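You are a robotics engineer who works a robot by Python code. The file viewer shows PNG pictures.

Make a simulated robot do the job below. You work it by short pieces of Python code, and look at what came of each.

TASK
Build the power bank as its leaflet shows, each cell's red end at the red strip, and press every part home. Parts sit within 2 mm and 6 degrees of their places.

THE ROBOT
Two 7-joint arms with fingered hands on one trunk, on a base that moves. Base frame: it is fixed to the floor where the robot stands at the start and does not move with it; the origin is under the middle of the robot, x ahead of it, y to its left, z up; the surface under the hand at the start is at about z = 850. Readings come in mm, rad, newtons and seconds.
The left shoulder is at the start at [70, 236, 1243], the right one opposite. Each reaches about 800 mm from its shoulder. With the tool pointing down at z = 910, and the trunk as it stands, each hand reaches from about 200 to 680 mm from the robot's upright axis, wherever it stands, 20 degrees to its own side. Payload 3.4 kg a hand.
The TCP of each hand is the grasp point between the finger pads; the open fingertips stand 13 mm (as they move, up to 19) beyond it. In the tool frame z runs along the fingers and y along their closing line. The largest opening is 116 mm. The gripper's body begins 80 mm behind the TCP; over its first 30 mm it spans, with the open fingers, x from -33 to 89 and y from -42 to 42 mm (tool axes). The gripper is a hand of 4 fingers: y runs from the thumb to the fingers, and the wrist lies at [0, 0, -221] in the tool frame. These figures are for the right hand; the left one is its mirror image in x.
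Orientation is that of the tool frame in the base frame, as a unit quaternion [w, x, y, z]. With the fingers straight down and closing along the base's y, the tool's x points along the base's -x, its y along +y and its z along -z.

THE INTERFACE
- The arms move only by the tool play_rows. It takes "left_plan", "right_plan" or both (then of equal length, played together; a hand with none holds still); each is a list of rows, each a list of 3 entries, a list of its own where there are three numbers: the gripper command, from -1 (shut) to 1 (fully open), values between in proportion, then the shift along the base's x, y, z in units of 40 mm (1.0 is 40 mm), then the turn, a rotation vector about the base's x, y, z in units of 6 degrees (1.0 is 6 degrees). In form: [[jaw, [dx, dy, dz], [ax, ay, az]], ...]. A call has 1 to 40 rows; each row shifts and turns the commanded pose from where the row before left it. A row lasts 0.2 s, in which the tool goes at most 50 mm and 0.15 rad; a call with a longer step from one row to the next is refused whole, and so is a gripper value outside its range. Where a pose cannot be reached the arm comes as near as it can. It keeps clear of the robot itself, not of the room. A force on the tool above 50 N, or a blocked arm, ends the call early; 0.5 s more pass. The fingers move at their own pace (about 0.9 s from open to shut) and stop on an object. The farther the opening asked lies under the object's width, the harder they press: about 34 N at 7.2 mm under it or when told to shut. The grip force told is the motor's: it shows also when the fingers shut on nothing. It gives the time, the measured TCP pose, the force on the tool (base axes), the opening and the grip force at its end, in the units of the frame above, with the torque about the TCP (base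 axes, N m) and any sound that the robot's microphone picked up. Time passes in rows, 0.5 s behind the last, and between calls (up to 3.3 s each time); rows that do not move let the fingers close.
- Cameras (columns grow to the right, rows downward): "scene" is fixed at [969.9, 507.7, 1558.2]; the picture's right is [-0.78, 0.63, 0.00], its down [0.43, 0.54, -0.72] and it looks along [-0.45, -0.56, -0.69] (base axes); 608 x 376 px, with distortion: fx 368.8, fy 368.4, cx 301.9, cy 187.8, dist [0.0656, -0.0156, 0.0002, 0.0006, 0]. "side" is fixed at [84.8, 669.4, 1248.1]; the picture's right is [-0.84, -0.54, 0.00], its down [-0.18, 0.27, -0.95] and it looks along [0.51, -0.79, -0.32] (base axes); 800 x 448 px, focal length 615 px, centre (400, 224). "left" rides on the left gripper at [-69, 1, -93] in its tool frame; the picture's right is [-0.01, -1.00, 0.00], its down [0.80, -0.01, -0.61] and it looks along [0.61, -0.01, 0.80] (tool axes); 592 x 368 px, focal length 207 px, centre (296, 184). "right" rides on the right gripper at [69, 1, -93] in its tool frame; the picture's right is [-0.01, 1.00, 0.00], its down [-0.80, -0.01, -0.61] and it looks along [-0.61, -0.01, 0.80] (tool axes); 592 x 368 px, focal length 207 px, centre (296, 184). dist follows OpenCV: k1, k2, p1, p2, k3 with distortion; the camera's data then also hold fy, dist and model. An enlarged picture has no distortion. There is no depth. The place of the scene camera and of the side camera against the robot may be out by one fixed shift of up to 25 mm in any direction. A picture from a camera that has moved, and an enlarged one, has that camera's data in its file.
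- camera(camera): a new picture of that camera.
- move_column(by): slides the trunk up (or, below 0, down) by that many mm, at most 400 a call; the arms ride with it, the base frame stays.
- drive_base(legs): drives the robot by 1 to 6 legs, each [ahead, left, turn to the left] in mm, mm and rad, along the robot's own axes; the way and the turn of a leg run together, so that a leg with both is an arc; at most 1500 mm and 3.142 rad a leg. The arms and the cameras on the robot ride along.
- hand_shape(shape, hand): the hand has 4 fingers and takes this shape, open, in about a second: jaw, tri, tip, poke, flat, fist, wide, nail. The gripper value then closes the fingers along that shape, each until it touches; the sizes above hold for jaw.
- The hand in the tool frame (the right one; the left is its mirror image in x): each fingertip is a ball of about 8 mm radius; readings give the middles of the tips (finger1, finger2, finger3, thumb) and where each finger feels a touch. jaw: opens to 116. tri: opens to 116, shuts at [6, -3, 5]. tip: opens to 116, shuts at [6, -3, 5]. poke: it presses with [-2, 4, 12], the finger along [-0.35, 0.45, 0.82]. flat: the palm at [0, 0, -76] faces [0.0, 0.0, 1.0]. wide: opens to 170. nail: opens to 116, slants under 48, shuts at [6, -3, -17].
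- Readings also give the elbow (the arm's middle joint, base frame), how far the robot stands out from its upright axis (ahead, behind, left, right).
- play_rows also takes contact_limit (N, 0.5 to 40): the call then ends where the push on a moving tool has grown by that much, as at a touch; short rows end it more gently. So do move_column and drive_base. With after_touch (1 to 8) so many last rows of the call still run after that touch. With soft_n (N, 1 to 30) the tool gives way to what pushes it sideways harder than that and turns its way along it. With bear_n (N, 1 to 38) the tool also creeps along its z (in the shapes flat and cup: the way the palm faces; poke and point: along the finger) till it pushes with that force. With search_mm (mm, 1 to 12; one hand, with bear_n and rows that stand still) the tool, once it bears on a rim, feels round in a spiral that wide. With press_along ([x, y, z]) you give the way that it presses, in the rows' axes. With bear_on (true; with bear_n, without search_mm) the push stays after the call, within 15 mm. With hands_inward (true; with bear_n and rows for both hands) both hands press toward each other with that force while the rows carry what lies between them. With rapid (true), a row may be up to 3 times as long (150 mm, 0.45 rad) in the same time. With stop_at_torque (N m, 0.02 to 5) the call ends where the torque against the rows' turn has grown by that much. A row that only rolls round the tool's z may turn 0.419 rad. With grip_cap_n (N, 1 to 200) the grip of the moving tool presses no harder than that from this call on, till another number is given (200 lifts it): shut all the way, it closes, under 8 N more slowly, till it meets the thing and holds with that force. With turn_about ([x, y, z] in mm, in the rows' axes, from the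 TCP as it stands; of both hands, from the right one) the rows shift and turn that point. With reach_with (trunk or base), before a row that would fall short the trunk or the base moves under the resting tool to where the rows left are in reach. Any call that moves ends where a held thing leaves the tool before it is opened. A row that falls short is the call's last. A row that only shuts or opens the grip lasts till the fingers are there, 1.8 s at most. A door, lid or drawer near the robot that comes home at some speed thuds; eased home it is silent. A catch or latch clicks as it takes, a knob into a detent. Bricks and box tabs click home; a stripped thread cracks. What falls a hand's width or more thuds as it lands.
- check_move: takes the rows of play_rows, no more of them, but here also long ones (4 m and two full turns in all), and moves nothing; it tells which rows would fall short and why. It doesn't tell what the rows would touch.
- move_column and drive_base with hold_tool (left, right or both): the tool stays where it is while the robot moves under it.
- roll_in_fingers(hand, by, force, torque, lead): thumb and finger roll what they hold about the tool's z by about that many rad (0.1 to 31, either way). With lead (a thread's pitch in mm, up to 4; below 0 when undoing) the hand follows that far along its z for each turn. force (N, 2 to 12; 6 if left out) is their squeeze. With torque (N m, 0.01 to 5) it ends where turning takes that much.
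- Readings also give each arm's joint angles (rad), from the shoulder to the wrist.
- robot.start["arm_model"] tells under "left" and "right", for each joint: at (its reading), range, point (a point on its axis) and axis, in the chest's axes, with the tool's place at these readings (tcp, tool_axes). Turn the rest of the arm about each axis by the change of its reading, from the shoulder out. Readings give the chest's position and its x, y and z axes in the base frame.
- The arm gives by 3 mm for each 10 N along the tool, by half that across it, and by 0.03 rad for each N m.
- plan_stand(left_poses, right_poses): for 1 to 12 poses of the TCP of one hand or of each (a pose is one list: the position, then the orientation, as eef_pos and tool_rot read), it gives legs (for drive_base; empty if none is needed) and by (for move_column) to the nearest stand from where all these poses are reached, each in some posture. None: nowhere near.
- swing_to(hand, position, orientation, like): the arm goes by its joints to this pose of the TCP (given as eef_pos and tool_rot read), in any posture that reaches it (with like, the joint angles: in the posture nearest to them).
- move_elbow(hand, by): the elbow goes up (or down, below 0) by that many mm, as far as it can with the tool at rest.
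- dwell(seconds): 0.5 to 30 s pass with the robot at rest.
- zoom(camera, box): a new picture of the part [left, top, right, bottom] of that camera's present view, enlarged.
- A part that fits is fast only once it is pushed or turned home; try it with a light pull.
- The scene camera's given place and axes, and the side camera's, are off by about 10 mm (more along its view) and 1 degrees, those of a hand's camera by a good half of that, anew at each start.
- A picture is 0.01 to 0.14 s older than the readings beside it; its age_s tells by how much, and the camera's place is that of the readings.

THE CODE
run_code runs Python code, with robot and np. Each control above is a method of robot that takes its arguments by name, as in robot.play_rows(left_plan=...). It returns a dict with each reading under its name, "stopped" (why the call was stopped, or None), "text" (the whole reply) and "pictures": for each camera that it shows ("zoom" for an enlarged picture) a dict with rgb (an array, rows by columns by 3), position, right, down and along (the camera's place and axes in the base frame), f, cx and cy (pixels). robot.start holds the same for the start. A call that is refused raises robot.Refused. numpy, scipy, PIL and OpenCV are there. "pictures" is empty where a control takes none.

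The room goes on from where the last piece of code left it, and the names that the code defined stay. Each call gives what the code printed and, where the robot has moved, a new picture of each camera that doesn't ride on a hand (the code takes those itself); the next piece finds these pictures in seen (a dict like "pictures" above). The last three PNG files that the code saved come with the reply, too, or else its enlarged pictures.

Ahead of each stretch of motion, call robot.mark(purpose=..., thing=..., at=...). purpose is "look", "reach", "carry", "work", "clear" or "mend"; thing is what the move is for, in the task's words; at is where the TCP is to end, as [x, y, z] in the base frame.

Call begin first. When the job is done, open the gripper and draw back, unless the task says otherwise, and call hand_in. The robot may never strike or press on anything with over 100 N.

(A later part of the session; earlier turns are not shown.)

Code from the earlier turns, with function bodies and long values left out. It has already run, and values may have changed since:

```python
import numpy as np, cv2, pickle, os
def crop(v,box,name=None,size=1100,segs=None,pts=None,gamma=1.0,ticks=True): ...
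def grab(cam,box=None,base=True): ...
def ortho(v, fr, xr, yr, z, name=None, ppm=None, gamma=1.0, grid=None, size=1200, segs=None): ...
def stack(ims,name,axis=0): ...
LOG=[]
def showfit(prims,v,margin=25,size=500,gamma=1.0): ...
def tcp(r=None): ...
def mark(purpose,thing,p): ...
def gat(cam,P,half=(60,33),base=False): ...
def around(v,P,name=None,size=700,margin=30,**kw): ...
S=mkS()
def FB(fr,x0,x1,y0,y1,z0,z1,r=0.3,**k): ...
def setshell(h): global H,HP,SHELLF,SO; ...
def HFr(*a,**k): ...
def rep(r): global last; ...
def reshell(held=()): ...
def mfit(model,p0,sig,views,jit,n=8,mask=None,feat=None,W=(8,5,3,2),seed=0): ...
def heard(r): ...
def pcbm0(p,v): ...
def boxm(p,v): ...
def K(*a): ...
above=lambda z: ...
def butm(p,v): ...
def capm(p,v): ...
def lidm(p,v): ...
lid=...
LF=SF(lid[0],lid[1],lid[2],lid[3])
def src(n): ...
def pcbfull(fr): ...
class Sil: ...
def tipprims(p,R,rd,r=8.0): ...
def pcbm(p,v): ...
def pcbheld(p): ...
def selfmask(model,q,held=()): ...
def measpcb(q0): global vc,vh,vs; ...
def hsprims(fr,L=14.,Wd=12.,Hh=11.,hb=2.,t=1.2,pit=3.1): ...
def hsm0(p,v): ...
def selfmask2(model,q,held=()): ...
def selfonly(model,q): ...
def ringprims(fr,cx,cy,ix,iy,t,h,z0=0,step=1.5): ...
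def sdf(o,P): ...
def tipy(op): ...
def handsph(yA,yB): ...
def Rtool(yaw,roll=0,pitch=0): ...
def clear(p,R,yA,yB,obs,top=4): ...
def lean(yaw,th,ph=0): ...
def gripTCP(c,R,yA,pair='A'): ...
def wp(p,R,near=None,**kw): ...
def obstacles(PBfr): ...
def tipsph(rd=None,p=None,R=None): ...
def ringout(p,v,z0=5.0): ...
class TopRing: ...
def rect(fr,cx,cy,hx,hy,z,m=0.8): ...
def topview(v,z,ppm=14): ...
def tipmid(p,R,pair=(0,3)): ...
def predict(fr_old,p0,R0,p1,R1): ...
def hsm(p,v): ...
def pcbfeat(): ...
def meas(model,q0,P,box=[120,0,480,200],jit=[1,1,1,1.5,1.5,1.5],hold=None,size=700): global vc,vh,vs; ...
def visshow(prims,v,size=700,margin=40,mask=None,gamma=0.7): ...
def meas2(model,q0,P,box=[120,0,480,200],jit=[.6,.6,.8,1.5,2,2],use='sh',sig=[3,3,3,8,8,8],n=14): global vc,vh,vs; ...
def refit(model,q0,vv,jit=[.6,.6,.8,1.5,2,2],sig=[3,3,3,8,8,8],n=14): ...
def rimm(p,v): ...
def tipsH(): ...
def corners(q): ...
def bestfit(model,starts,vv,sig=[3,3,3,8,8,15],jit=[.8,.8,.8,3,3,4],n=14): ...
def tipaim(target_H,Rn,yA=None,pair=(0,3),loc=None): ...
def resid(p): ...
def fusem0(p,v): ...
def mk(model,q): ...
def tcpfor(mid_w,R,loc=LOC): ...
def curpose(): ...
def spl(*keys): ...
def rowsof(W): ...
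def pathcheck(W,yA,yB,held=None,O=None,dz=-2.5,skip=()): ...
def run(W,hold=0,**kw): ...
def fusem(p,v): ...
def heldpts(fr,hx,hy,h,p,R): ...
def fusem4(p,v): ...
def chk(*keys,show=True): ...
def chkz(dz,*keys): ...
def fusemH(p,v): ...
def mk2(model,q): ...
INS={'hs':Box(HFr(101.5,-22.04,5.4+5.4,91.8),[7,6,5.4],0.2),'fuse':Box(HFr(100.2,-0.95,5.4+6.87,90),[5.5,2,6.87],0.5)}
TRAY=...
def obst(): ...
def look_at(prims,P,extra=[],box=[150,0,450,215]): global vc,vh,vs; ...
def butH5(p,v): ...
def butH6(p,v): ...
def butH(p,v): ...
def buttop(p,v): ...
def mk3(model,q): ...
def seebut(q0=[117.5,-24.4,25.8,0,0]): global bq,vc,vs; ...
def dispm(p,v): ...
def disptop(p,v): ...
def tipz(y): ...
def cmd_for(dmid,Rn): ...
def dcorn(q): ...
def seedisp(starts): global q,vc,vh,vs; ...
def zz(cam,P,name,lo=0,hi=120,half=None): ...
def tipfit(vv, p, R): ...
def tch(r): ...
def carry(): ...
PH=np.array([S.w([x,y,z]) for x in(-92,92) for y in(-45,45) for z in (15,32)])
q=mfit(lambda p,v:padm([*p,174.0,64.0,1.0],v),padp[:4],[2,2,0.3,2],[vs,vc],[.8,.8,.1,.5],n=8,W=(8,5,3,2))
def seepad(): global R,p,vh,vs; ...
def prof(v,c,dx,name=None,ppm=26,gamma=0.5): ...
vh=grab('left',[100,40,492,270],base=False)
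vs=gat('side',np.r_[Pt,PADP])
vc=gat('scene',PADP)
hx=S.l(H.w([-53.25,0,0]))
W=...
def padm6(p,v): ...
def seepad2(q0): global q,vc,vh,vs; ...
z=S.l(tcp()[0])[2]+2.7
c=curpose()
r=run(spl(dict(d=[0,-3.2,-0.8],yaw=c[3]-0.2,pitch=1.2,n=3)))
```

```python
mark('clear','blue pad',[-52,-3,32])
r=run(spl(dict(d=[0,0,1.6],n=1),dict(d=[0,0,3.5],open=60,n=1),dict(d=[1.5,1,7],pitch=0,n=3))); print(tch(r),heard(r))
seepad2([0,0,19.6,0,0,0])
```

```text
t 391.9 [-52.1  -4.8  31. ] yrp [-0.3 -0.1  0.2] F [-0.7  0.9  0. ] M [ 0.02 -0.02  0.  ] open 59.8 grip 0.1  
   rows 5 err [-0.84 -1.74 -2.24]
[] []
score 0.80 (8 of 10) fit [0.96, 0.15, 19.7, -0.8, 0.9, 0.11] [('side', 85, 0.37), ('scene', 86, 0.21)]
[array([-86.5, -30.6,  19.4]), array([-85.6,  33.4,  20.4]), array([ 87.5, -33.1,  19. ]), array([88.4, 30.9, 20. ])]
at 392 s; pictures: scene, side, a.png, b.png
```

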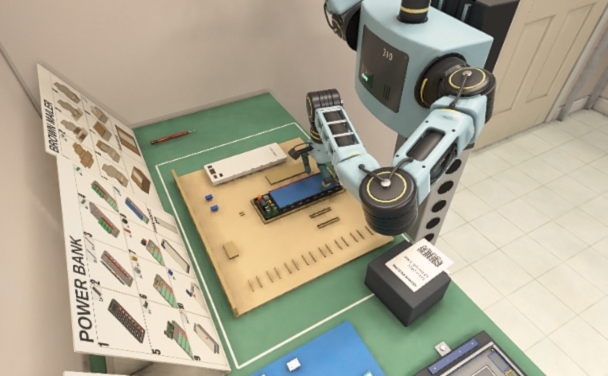

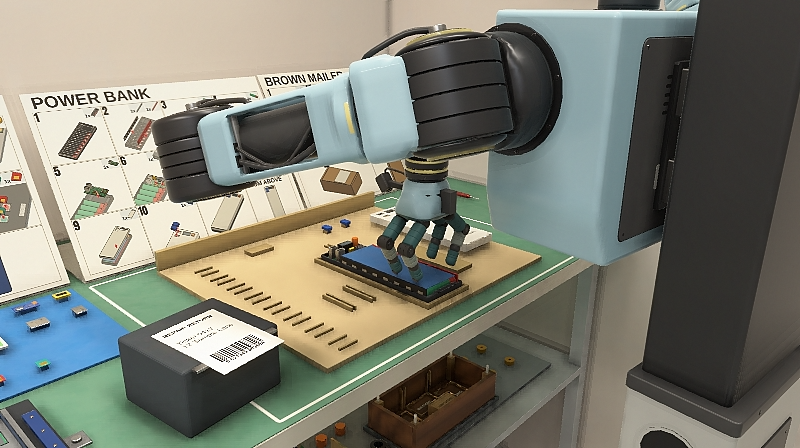

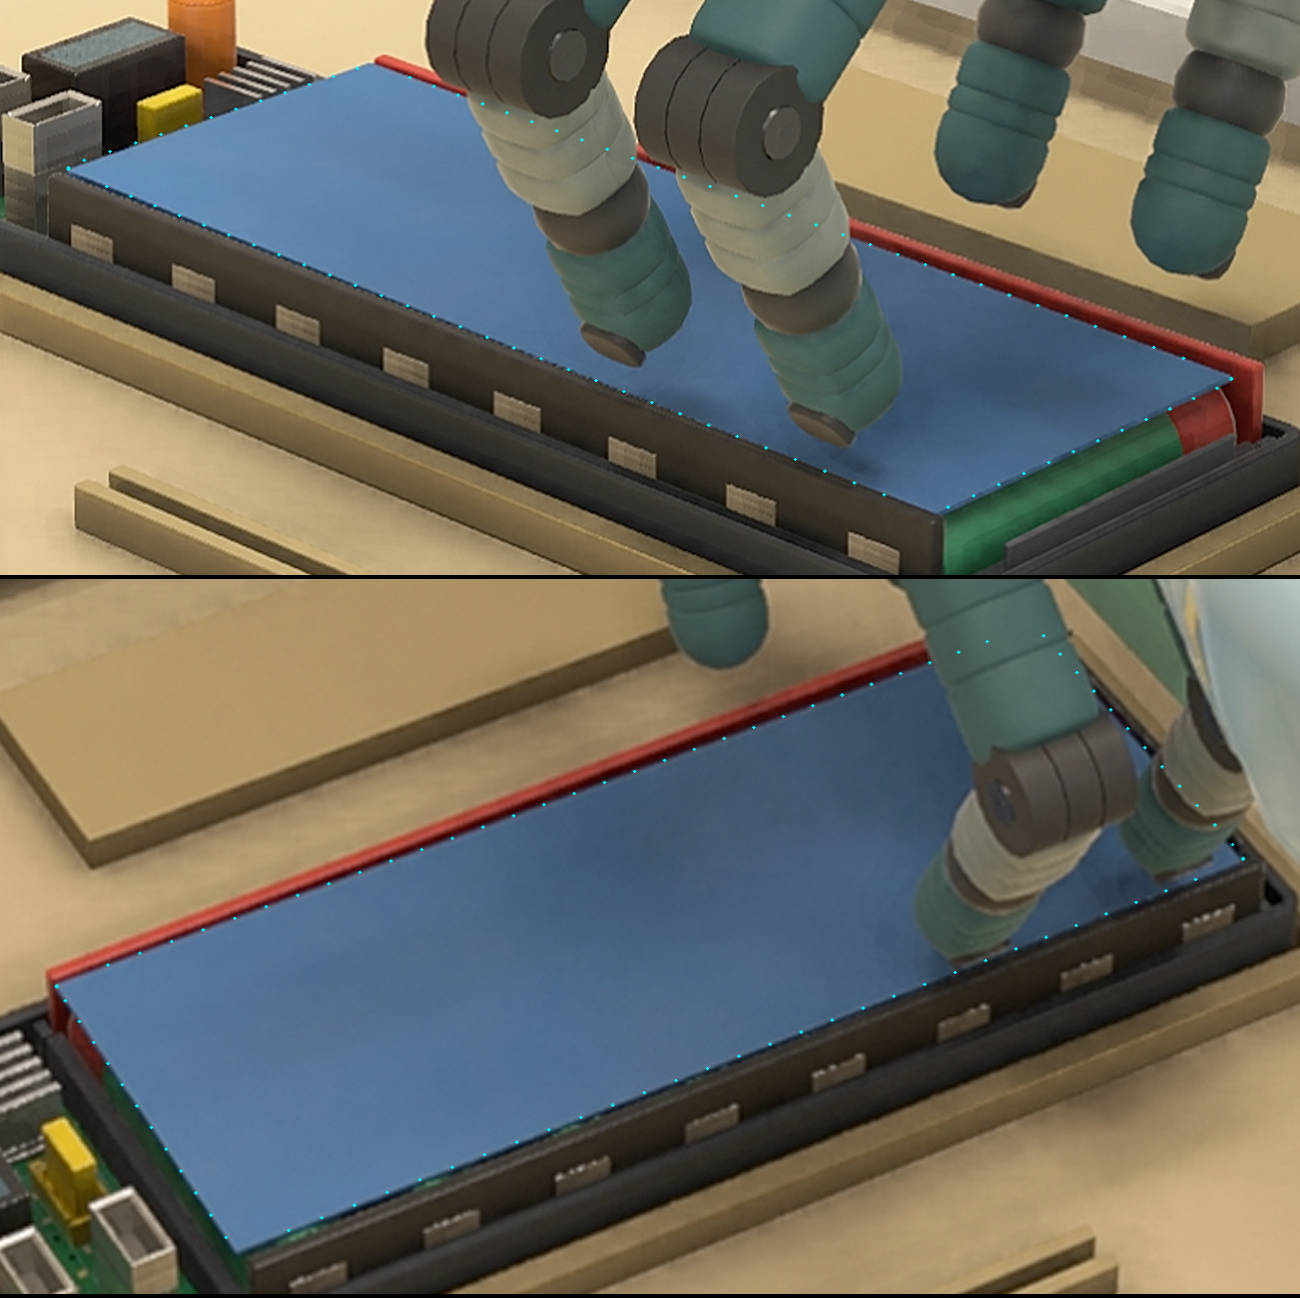

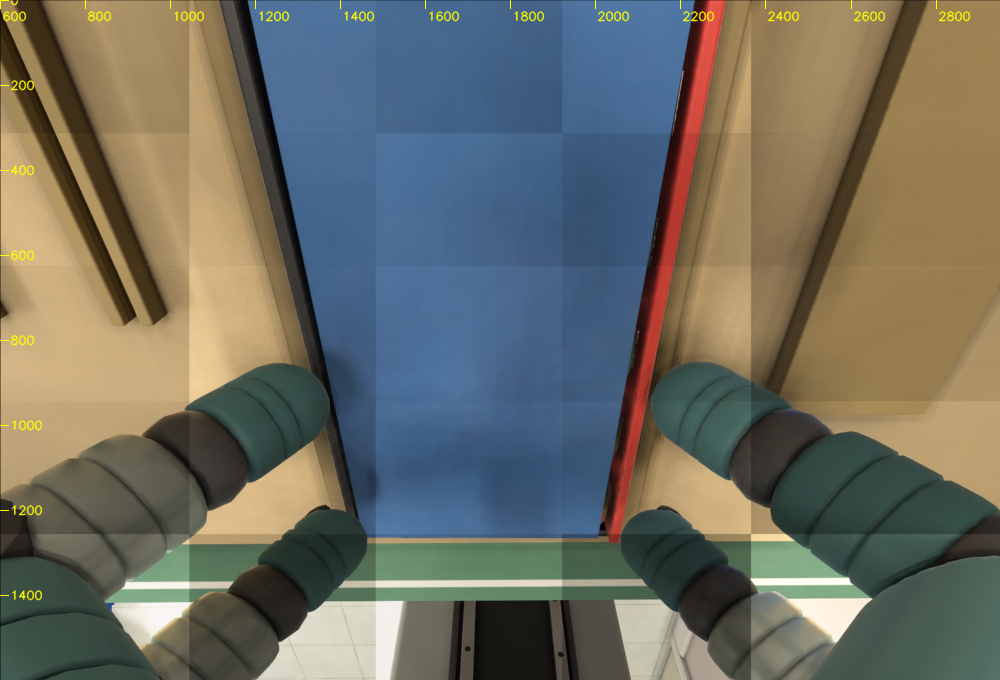

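```python
mark('work','blue pad',[0,0,14])
r=run(spl(dict(p=[-8,-0.8,29],open=38,yaw=0,n=3),dict(p=[0.5,0,20.5],open=36,n=3))); print(np.round(r['left_fingertips'],1).tolist(),tch(r),heard(r))
tz=np.mean([t[2] for t in r['left_fingertips']]); zt=19.4+tz+10.1; z=S.l(tcp()[0])[2]; print('touch at',zt,'now',z)
n=int(np.ceil((z-zt+7.5)/1.8))
r=run([w for w in spl(dict(d=[0,0,-1.8*n],n=n))],contact_limit=14); print(np.round(r['left_fingertips'],1).tolist(),tch(r),heard(r))
seepad2([0.9,0,19.5,-0.8,0,0])
```

```text
t 393.6 [-1.2  1.1 19.8] yrp [ 0.2 -0.3 -0. ] F [ 0.5 -0.4  0. ] M [ 0.   -0.01  0.  ] open 34.8 grip 0.0  
   rows 6 err [-1.71  1.14 -0.74]
[[-19.1, 24.8, -16.8], [19.1, 25.2, -17.3], [18.3, -25.0, -17.1], [-19.3, -25.2, -16.6]] [] []
touch at 12.549999999999995 now 19.757851608990904
t 395.8 [ 0.1 -0.1 12.6] yrp [ 0.2 -0.2 -0.1] F [-0.5  0.5  5. ] M [0.03 0.05 0.04] open 36.4 grip 0.1 STOP stopped in row 8 (left hand): the force on the tool changed by as much as was asked; the c 
[[-19.1, 24.8, -16.8], [19.1, 25.2, -17.3], [18.3, -25.0, -17.1], [-19.3, -25.2, -16.6]] [[-17.5, 23.9, -7.4], [19.7, 24.0, -7.2], [18.7, -23.9, -7.2], [-18.2, -24.6, -5.8]] []
score 0.64 (9 of 10) fit [1.23, 0.16, 19.74, -0.88, 0.81, 0.12] [('side', 80, 0.3), ('scene', 70, 0.19)]
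[array([-86.3, -30.5,  19.5]), array([-85.3,  33.5,  20.4]), array([ 87.7, -33.2,  19.1]), array([88.7, 30.8, 20. ])]
at 396 s; pictures: scene, side, a.png, b.png
```

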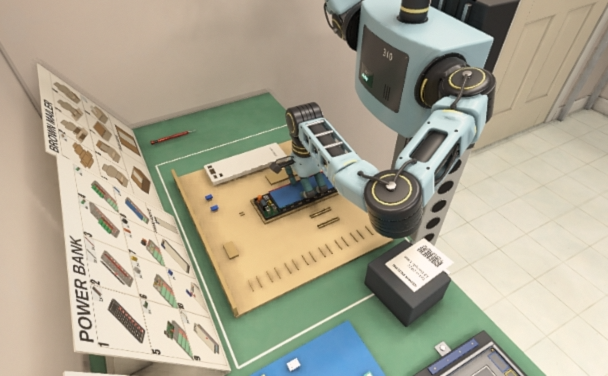

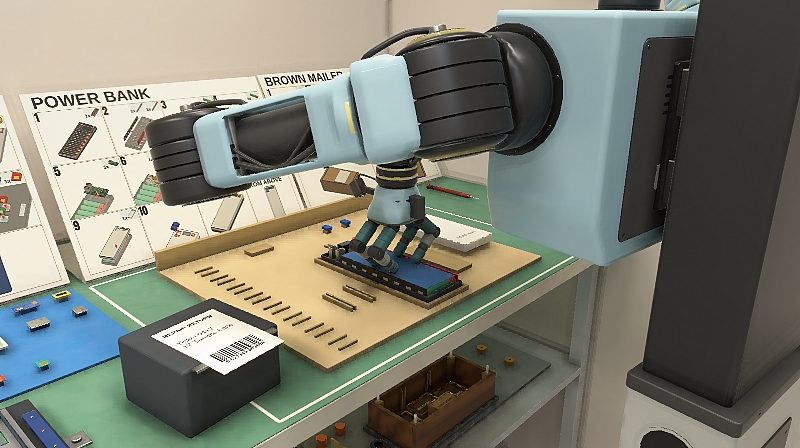

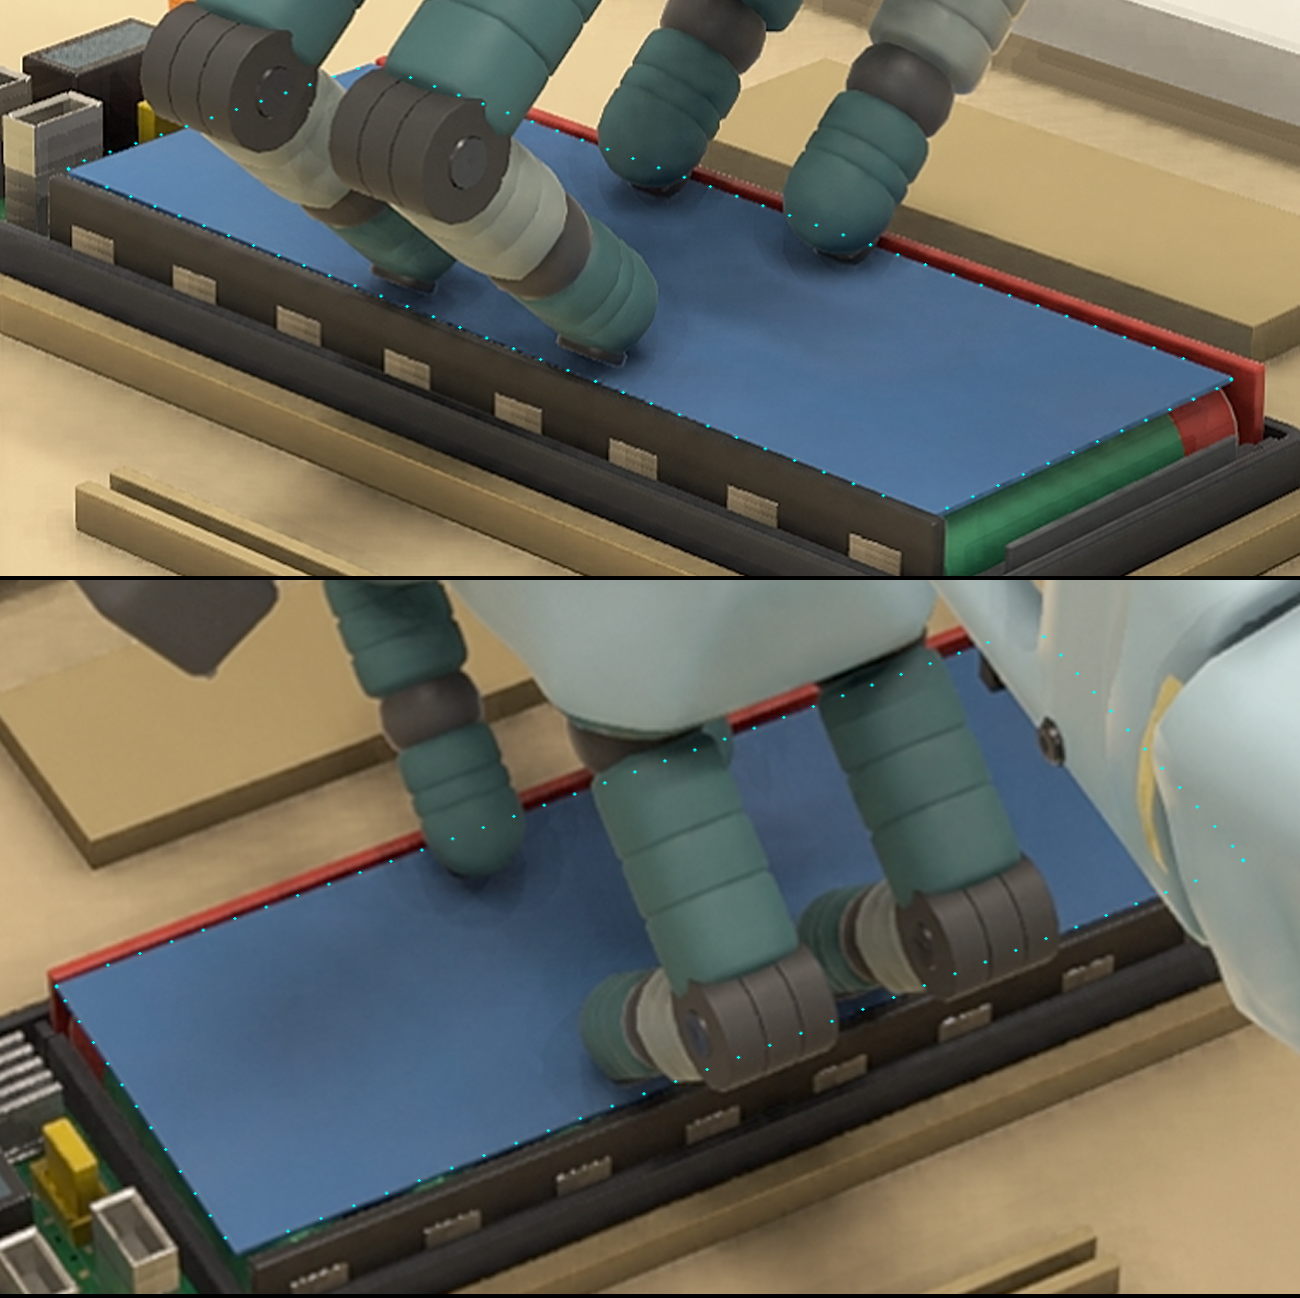

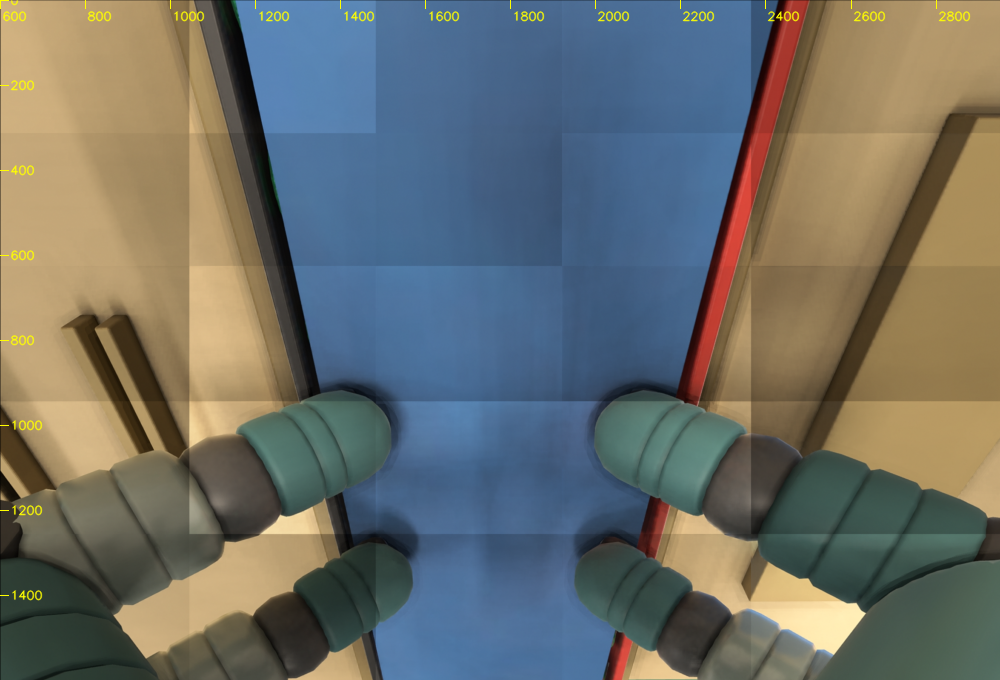

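```python
c=curpose(); print(c)
r=run(spl(dict(d=[-1.2,-0.1,-0.8],yaw=c[3]+0.9,n=3))); print(tch(r),heard(r))
seepad2([0.3,0,19.5,-0.3,0,0])
```

```text
[ 0.11 -0.07 12.56  0.19 -0.22 -0.13 36.  ]
t 396.7 [-0.2 -0.5 12.8] yrp [ 0.9 -0.1 -0.1] F [0.5 0.4 7.4] M [ 0.05  0.02 -0.1 ] open 37.4 grip 0.0  
   rows 3 err [ 0.87 -0.36  1.  ]
[[-17.8, 25.1, -7.0], [19.9, 25.2, -7.7], [19.0, -23.8, -7.5], [-17.2, -24.9, -6.7]] []
score 0.65 (7 of 10) fit [0.96, 0.06, 19.71, -0.78, 0.86, 0.12] [('side', 81, 0.33), ('scene', 73, 0.25)]
[array([-86.5, -30.8,  19.4]), array([-85.6,  33.2,  20.4]), array([ 87.5, -33.1,  19. ]), array([88.4, 30.9, 20. ])]
at 397 s; pictures: scene, side, a.png, b.png
```

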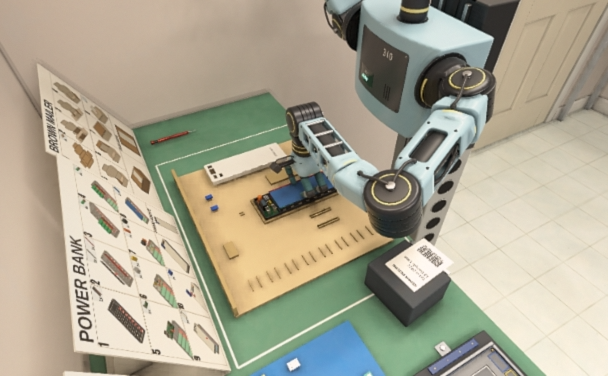

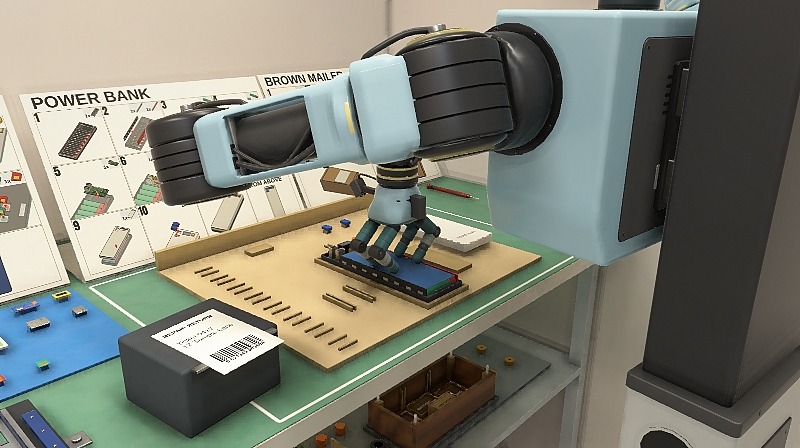

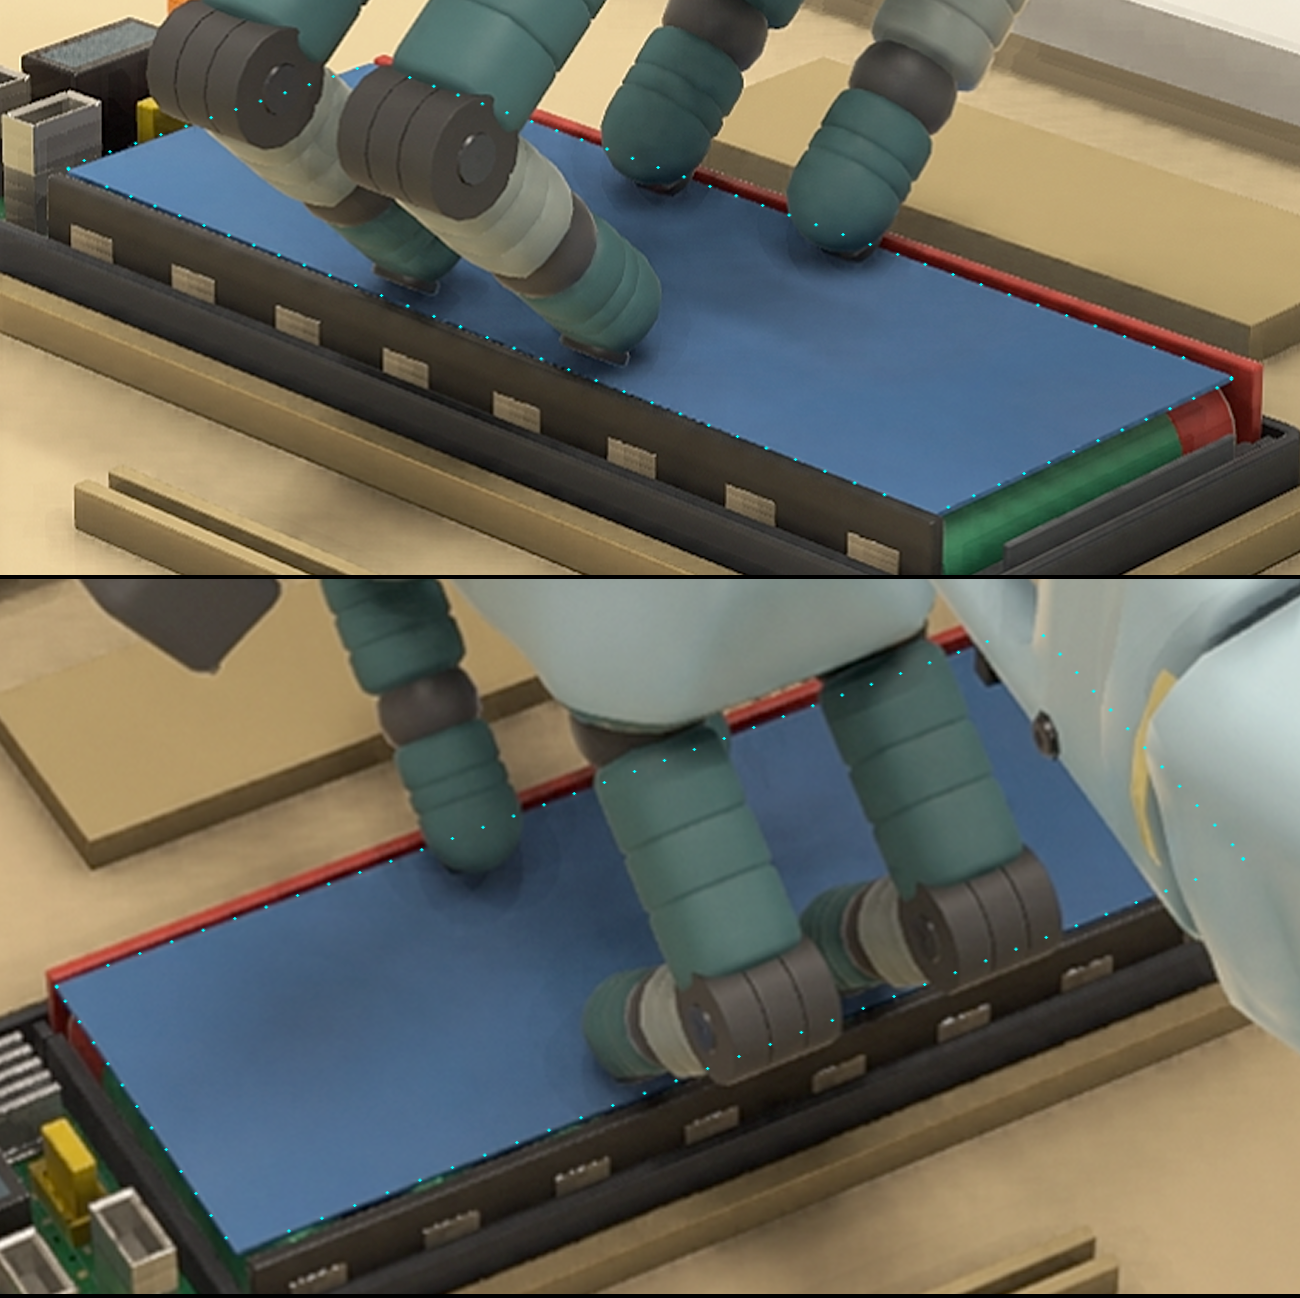

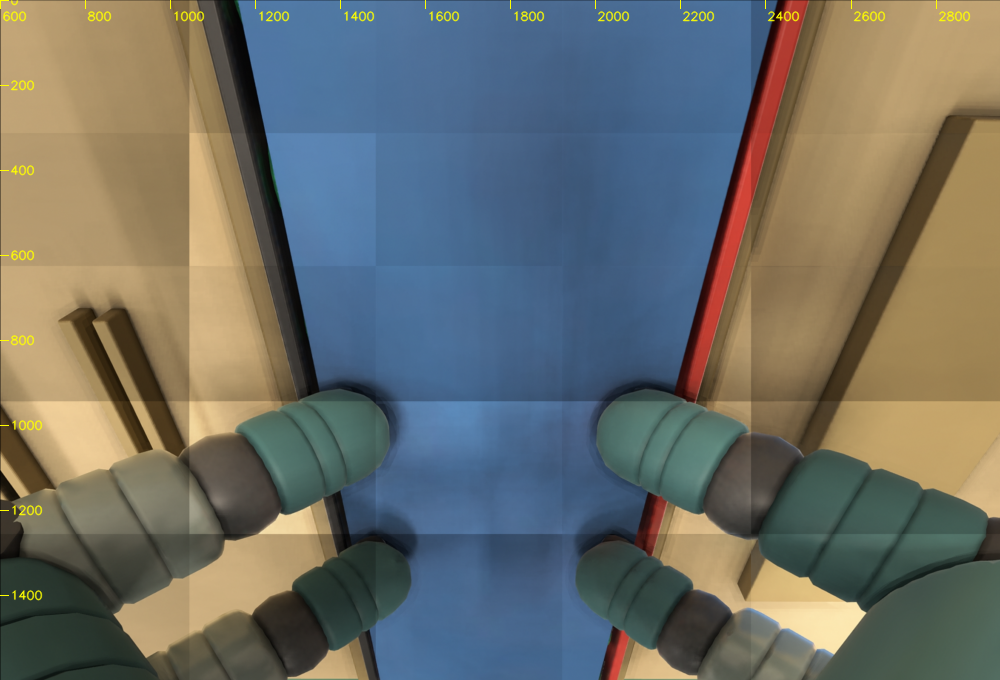

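```python
vv=reshell(held=padm6(q,None))
vs=gat('side',PH); vc=gat('scene',PH)
rows_=[]
for v in (vs,vc):
    ims=[ortho(v,H,(76,96),(20,40),19.4,ppm=17,gamma=0.6,grid=2),ortho(v,H,(76,96),(-40,-20),19.4,ppm=17,gamma=0.6,grid=2),ortho(v,H,(-96,-76),(20,40),19.4,ppm=17,gamma=0.6,grid=2),ortho(v,H,(-96,-76),(-40,-20),19.4,ppm=17,gamma=0.6,grid=2)]
    rows_.append(stack(ims,'a.png',axis=1))
stack(rows_,'a.png')
around(vs,np.array([H.w([x,y,z]) for x in(-95,-70) for y in(-38,38) for z in (10,22)]),'b.png',size=1400,margin=5,gamma=0.7)
```

```text
score 0.69 (4 of 4) fit [-0.23, -0.38, -0.04] [('side', 108, 0.28), ('scene', 105, 0.31)]
at 397 s; pictures: a.png, b.png
```

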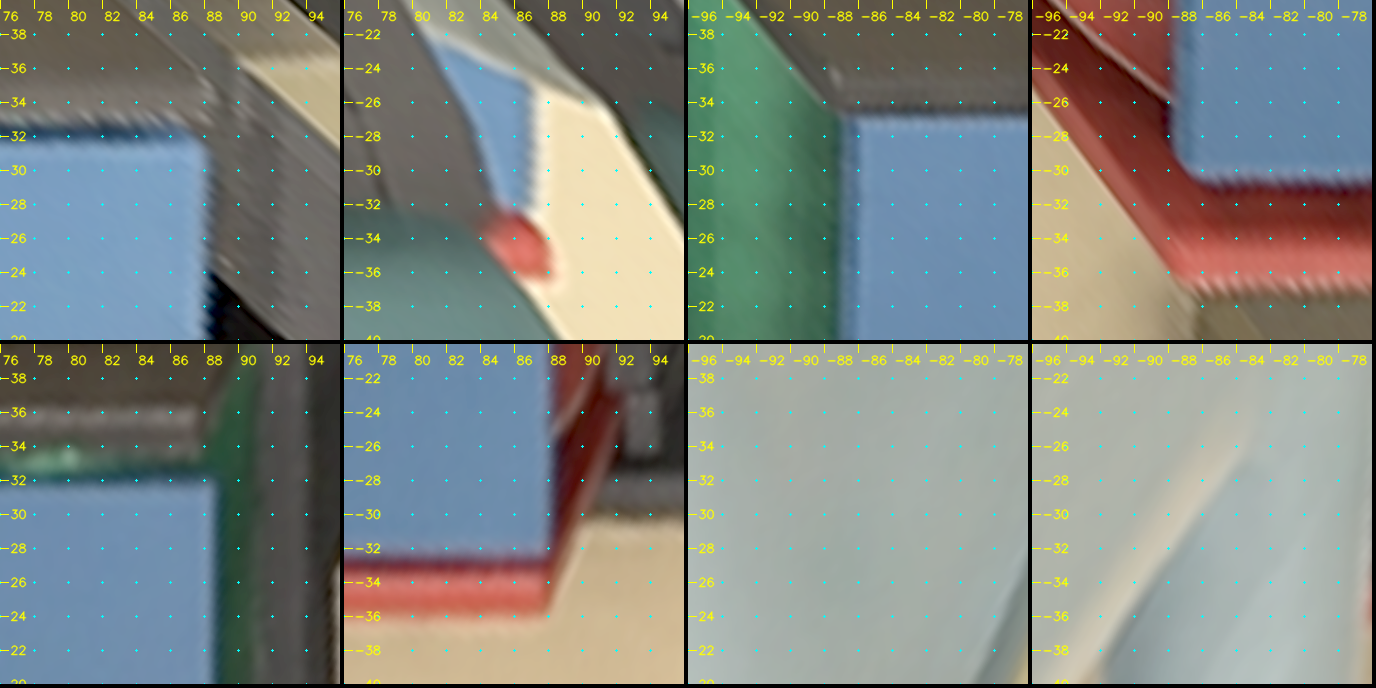

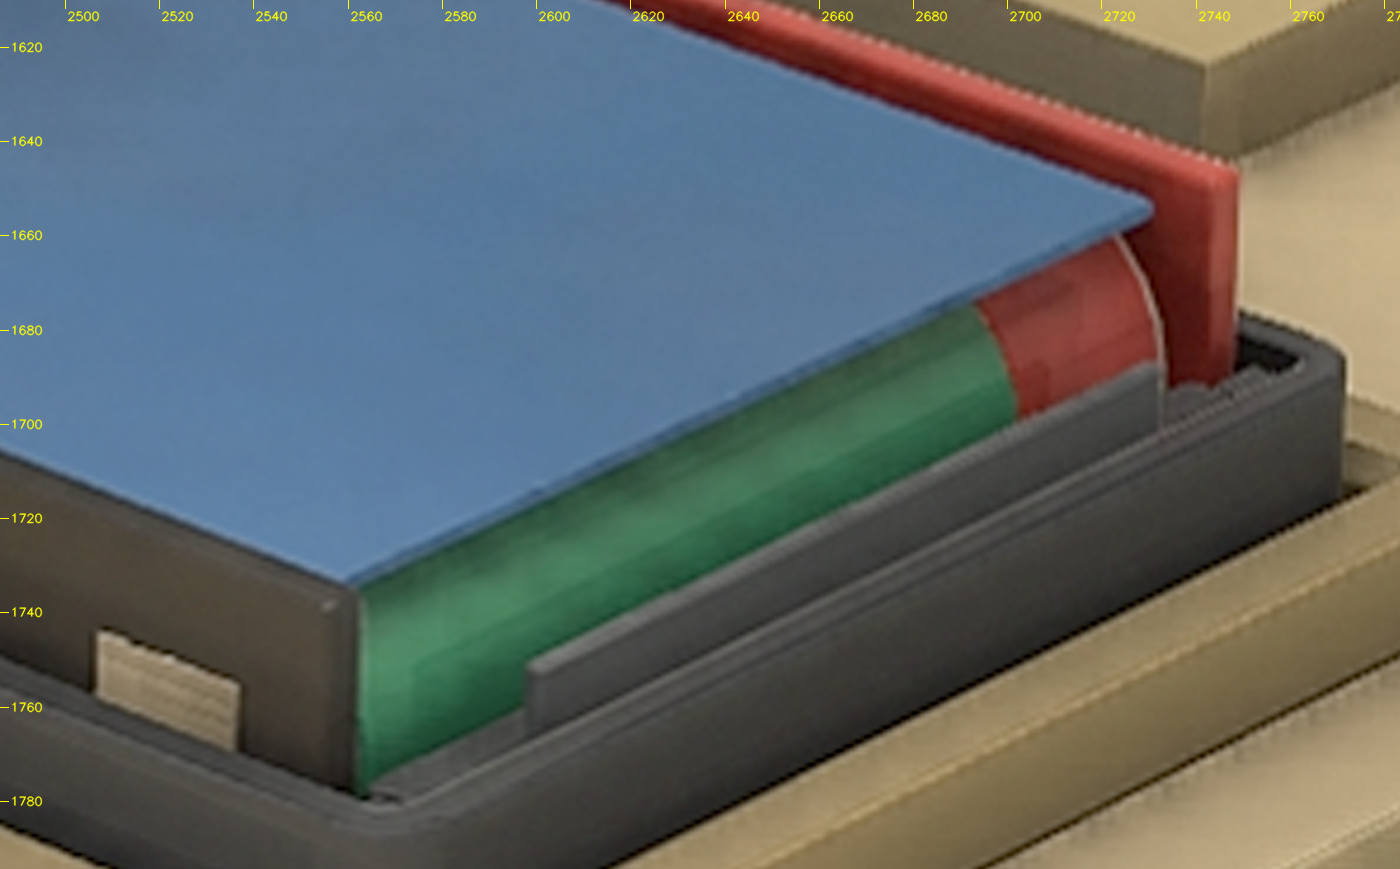

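```python
c=curpose()
r=run(spl(dict(d=[-1.5,-0.8,0],yaw=c[3]+0.7,n=3))); print(tch(r),heard(r))
def corners(z=19.1):
    global vs,vc
    vs=gat('side',PH); vc=gat('scene',PH); rows_=[]
    for v in (vs,vc):
        ims=[ortho(v,H,(76,96),(20,40),z,ppm=17,gamma=0.6,grid=2),ortho(v,H,(76,96),(-40,-20),z,ppm=17,gamma=0.6,grid=2),ortho(v,H,(-96,-76),(20,40),z,ppm=17,gamma=0.6,grid=2),ortho(v,H,(-96,-76),(-40,-20),z,ppm=17,gamma=0.6,grid=2)]
        rows_.append(stack(ims,'a.png',axis=1))
    stack(rows_,'a.png')
corners()
v=grab('scene',[30,100,240,376],base=False); crop(v,[30*6,100*6,240*6,376*6],'b.png',size=1300)
```

```text
t 397.9 [-1.6 -2.1 13.5] yrp [1.3 0.  0. ] F [1.9 0.9 6.7] M [0.08 0.06 0.  ] open 35.1 grip 0.1  
   rows 3 err [ 1.  -1.1  1.7]
[[-18.4, 23.8, -7.3], [19.6, 24.4, -7.2], [19.2, -24.3, -6.6]] []
at 398 s; pictures: scene, side, a.png, b.png
```

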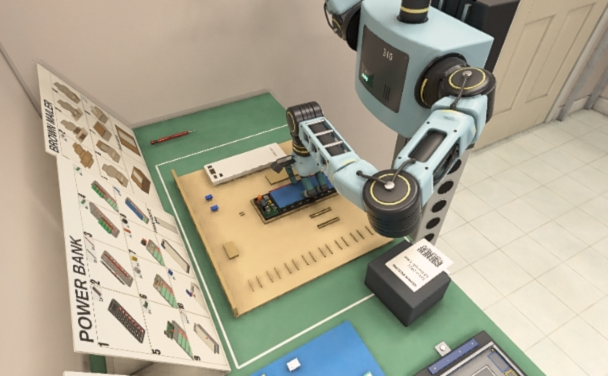

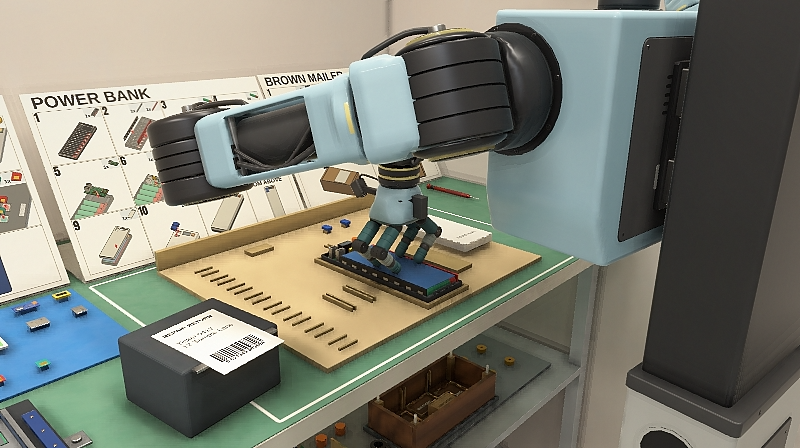

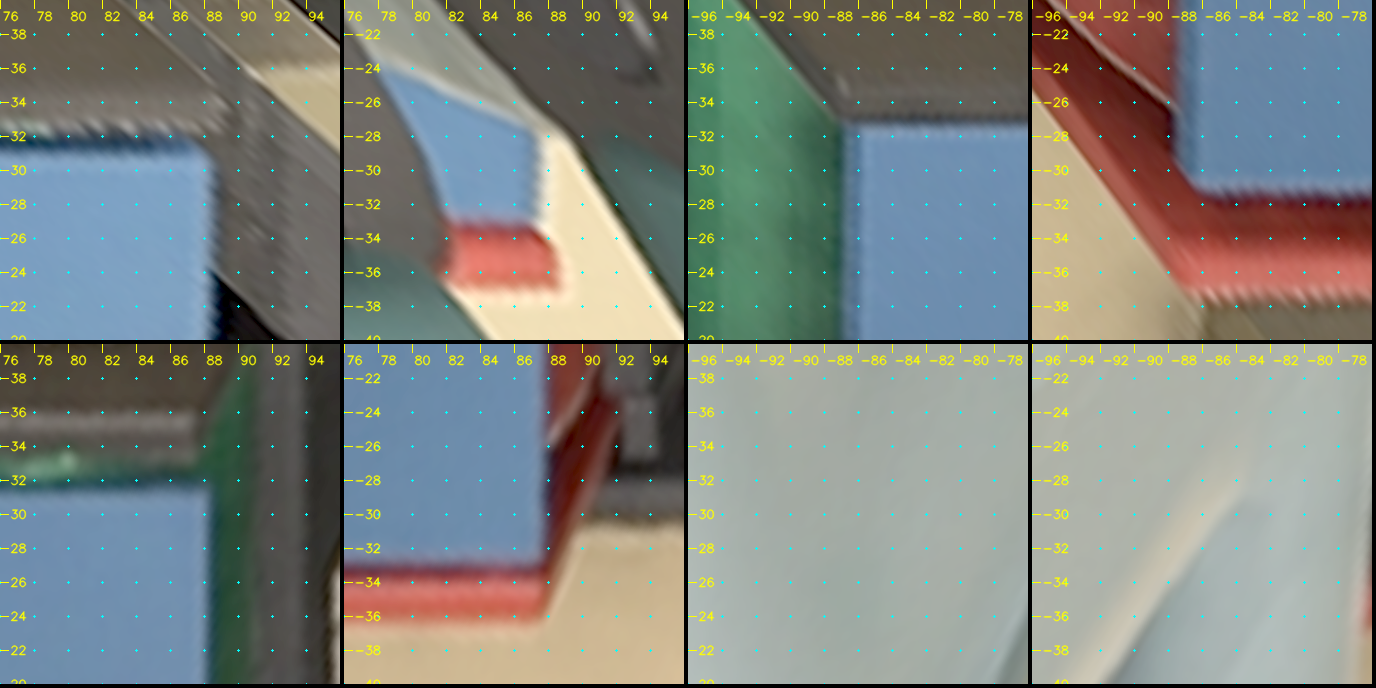

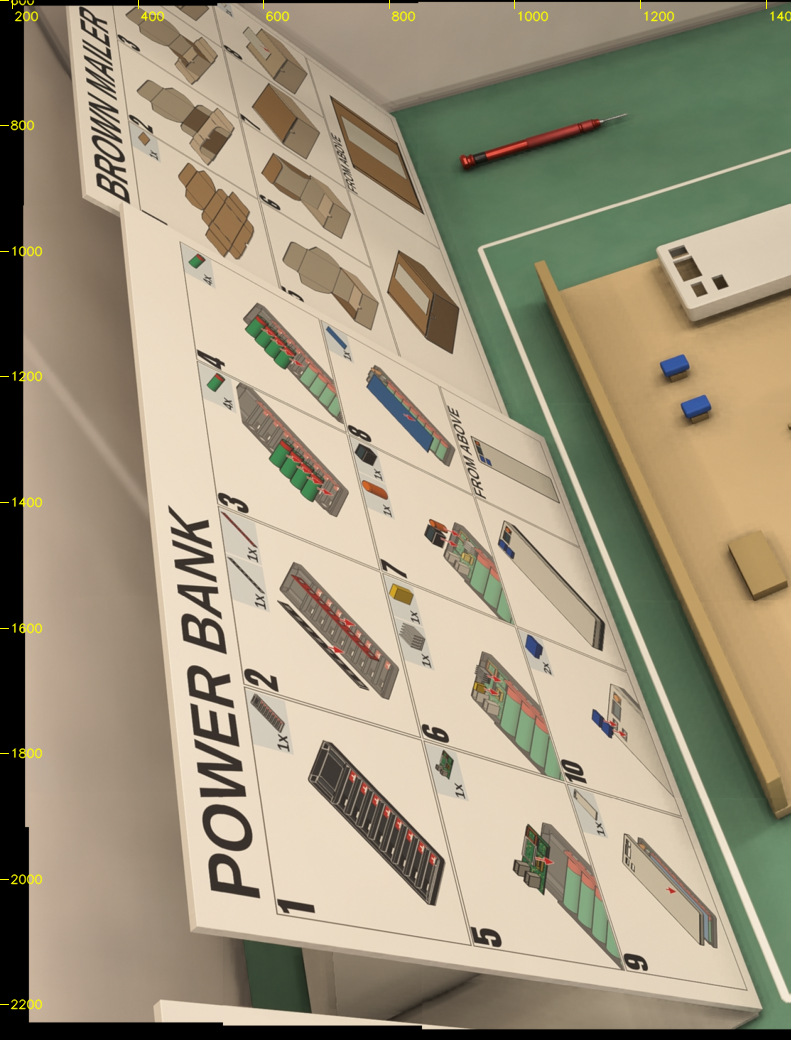

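```python
r=run(spl(dict(d=[0.4,0,-4.5],n=3))); print(tch(r),heard(r))
corners()
```

```text
t 399.1 [-0.8 -1.6 11.7] yrp [ 1.3 -0.1 -0.1] F [ 0.3 -0.6 15.9] M [ 0.06  0.04 -0.03] open 34.3 grip 0.1  
   rows 3 err [ 1.44 -0.66  4.4 ]
[[-18.2, 24.0, -8.7], [19.2, 24.2, -7.9], [18.9, -23.5, -8.3], [-17.9, -24.2, -8.2]] []
at 399 s; pictures: scene, side, a.png
```

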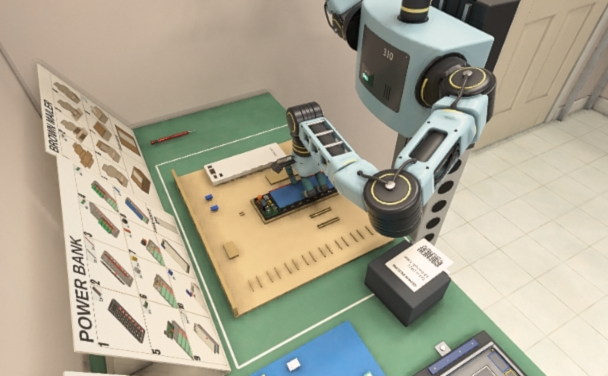

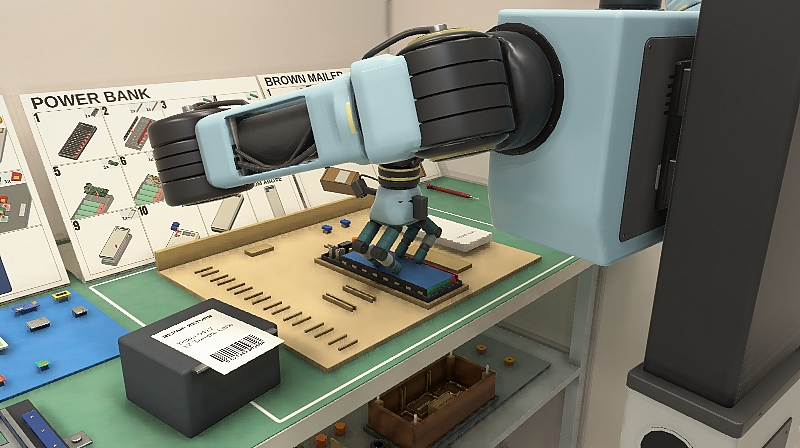

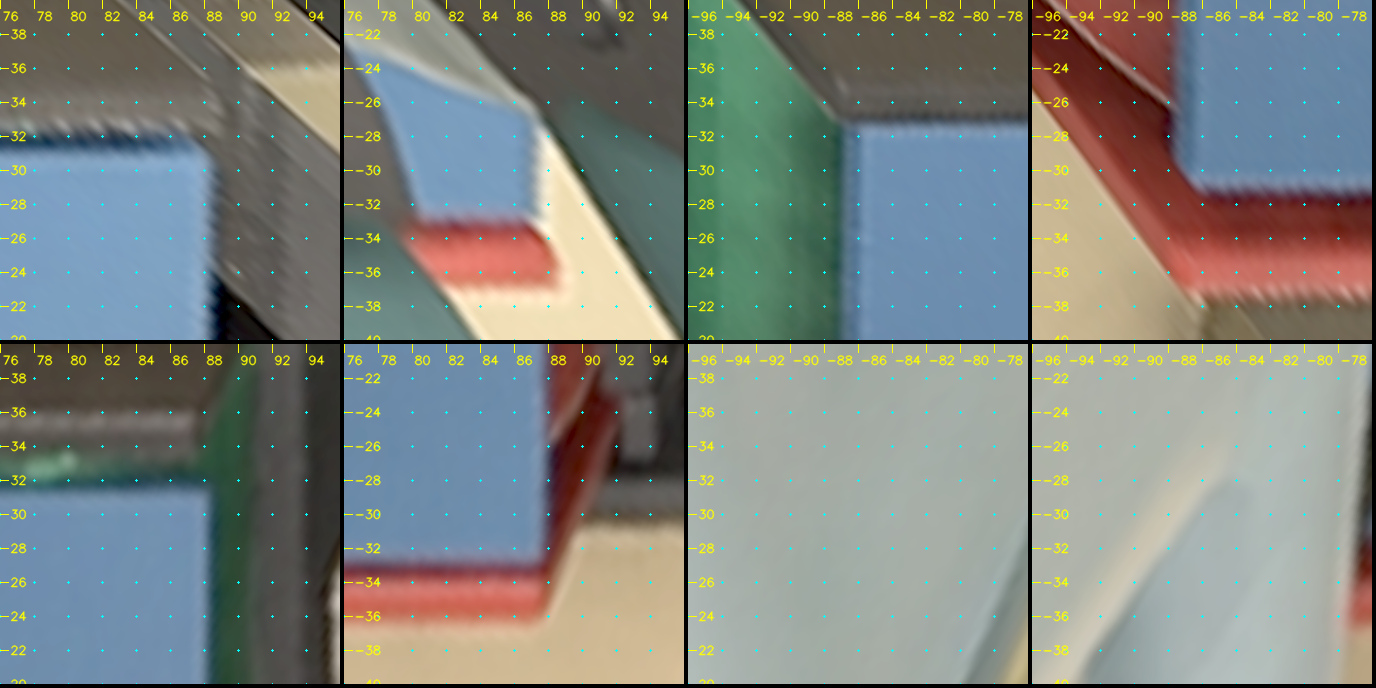

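```python
print([(round(l['time']),l['left_shape']) for i,l in enumerate(LOG) if i and l['left_shape']!=LOG[i-1]['left_shape']])
INS['pad']=padm6([0.7,0.2,19.1,-0.6,0,0],None)[0]
LP=np.array([S.w([x,y,z]) for x in(-28,208) for y in(-225,-138) for z in (3,21)])
vs=gat('side',LP); vc=gat('scene',LP)
around(vs,LP,'a.png',size=1300,margin=10,gamma=.9); around(vc,LP,'b.png',size=1100,margin=10,gamma=.9)
print(lid, S.l(LF.o))
```

```text
[(230, 'tip'), (379, 'nail')]
[  90.49 -181.44   18.75   -0.37  226.16   78.56   13.6 ] [  90.49 -181.44   18.75]
at 399 s; pictures: a.png, b.png
```

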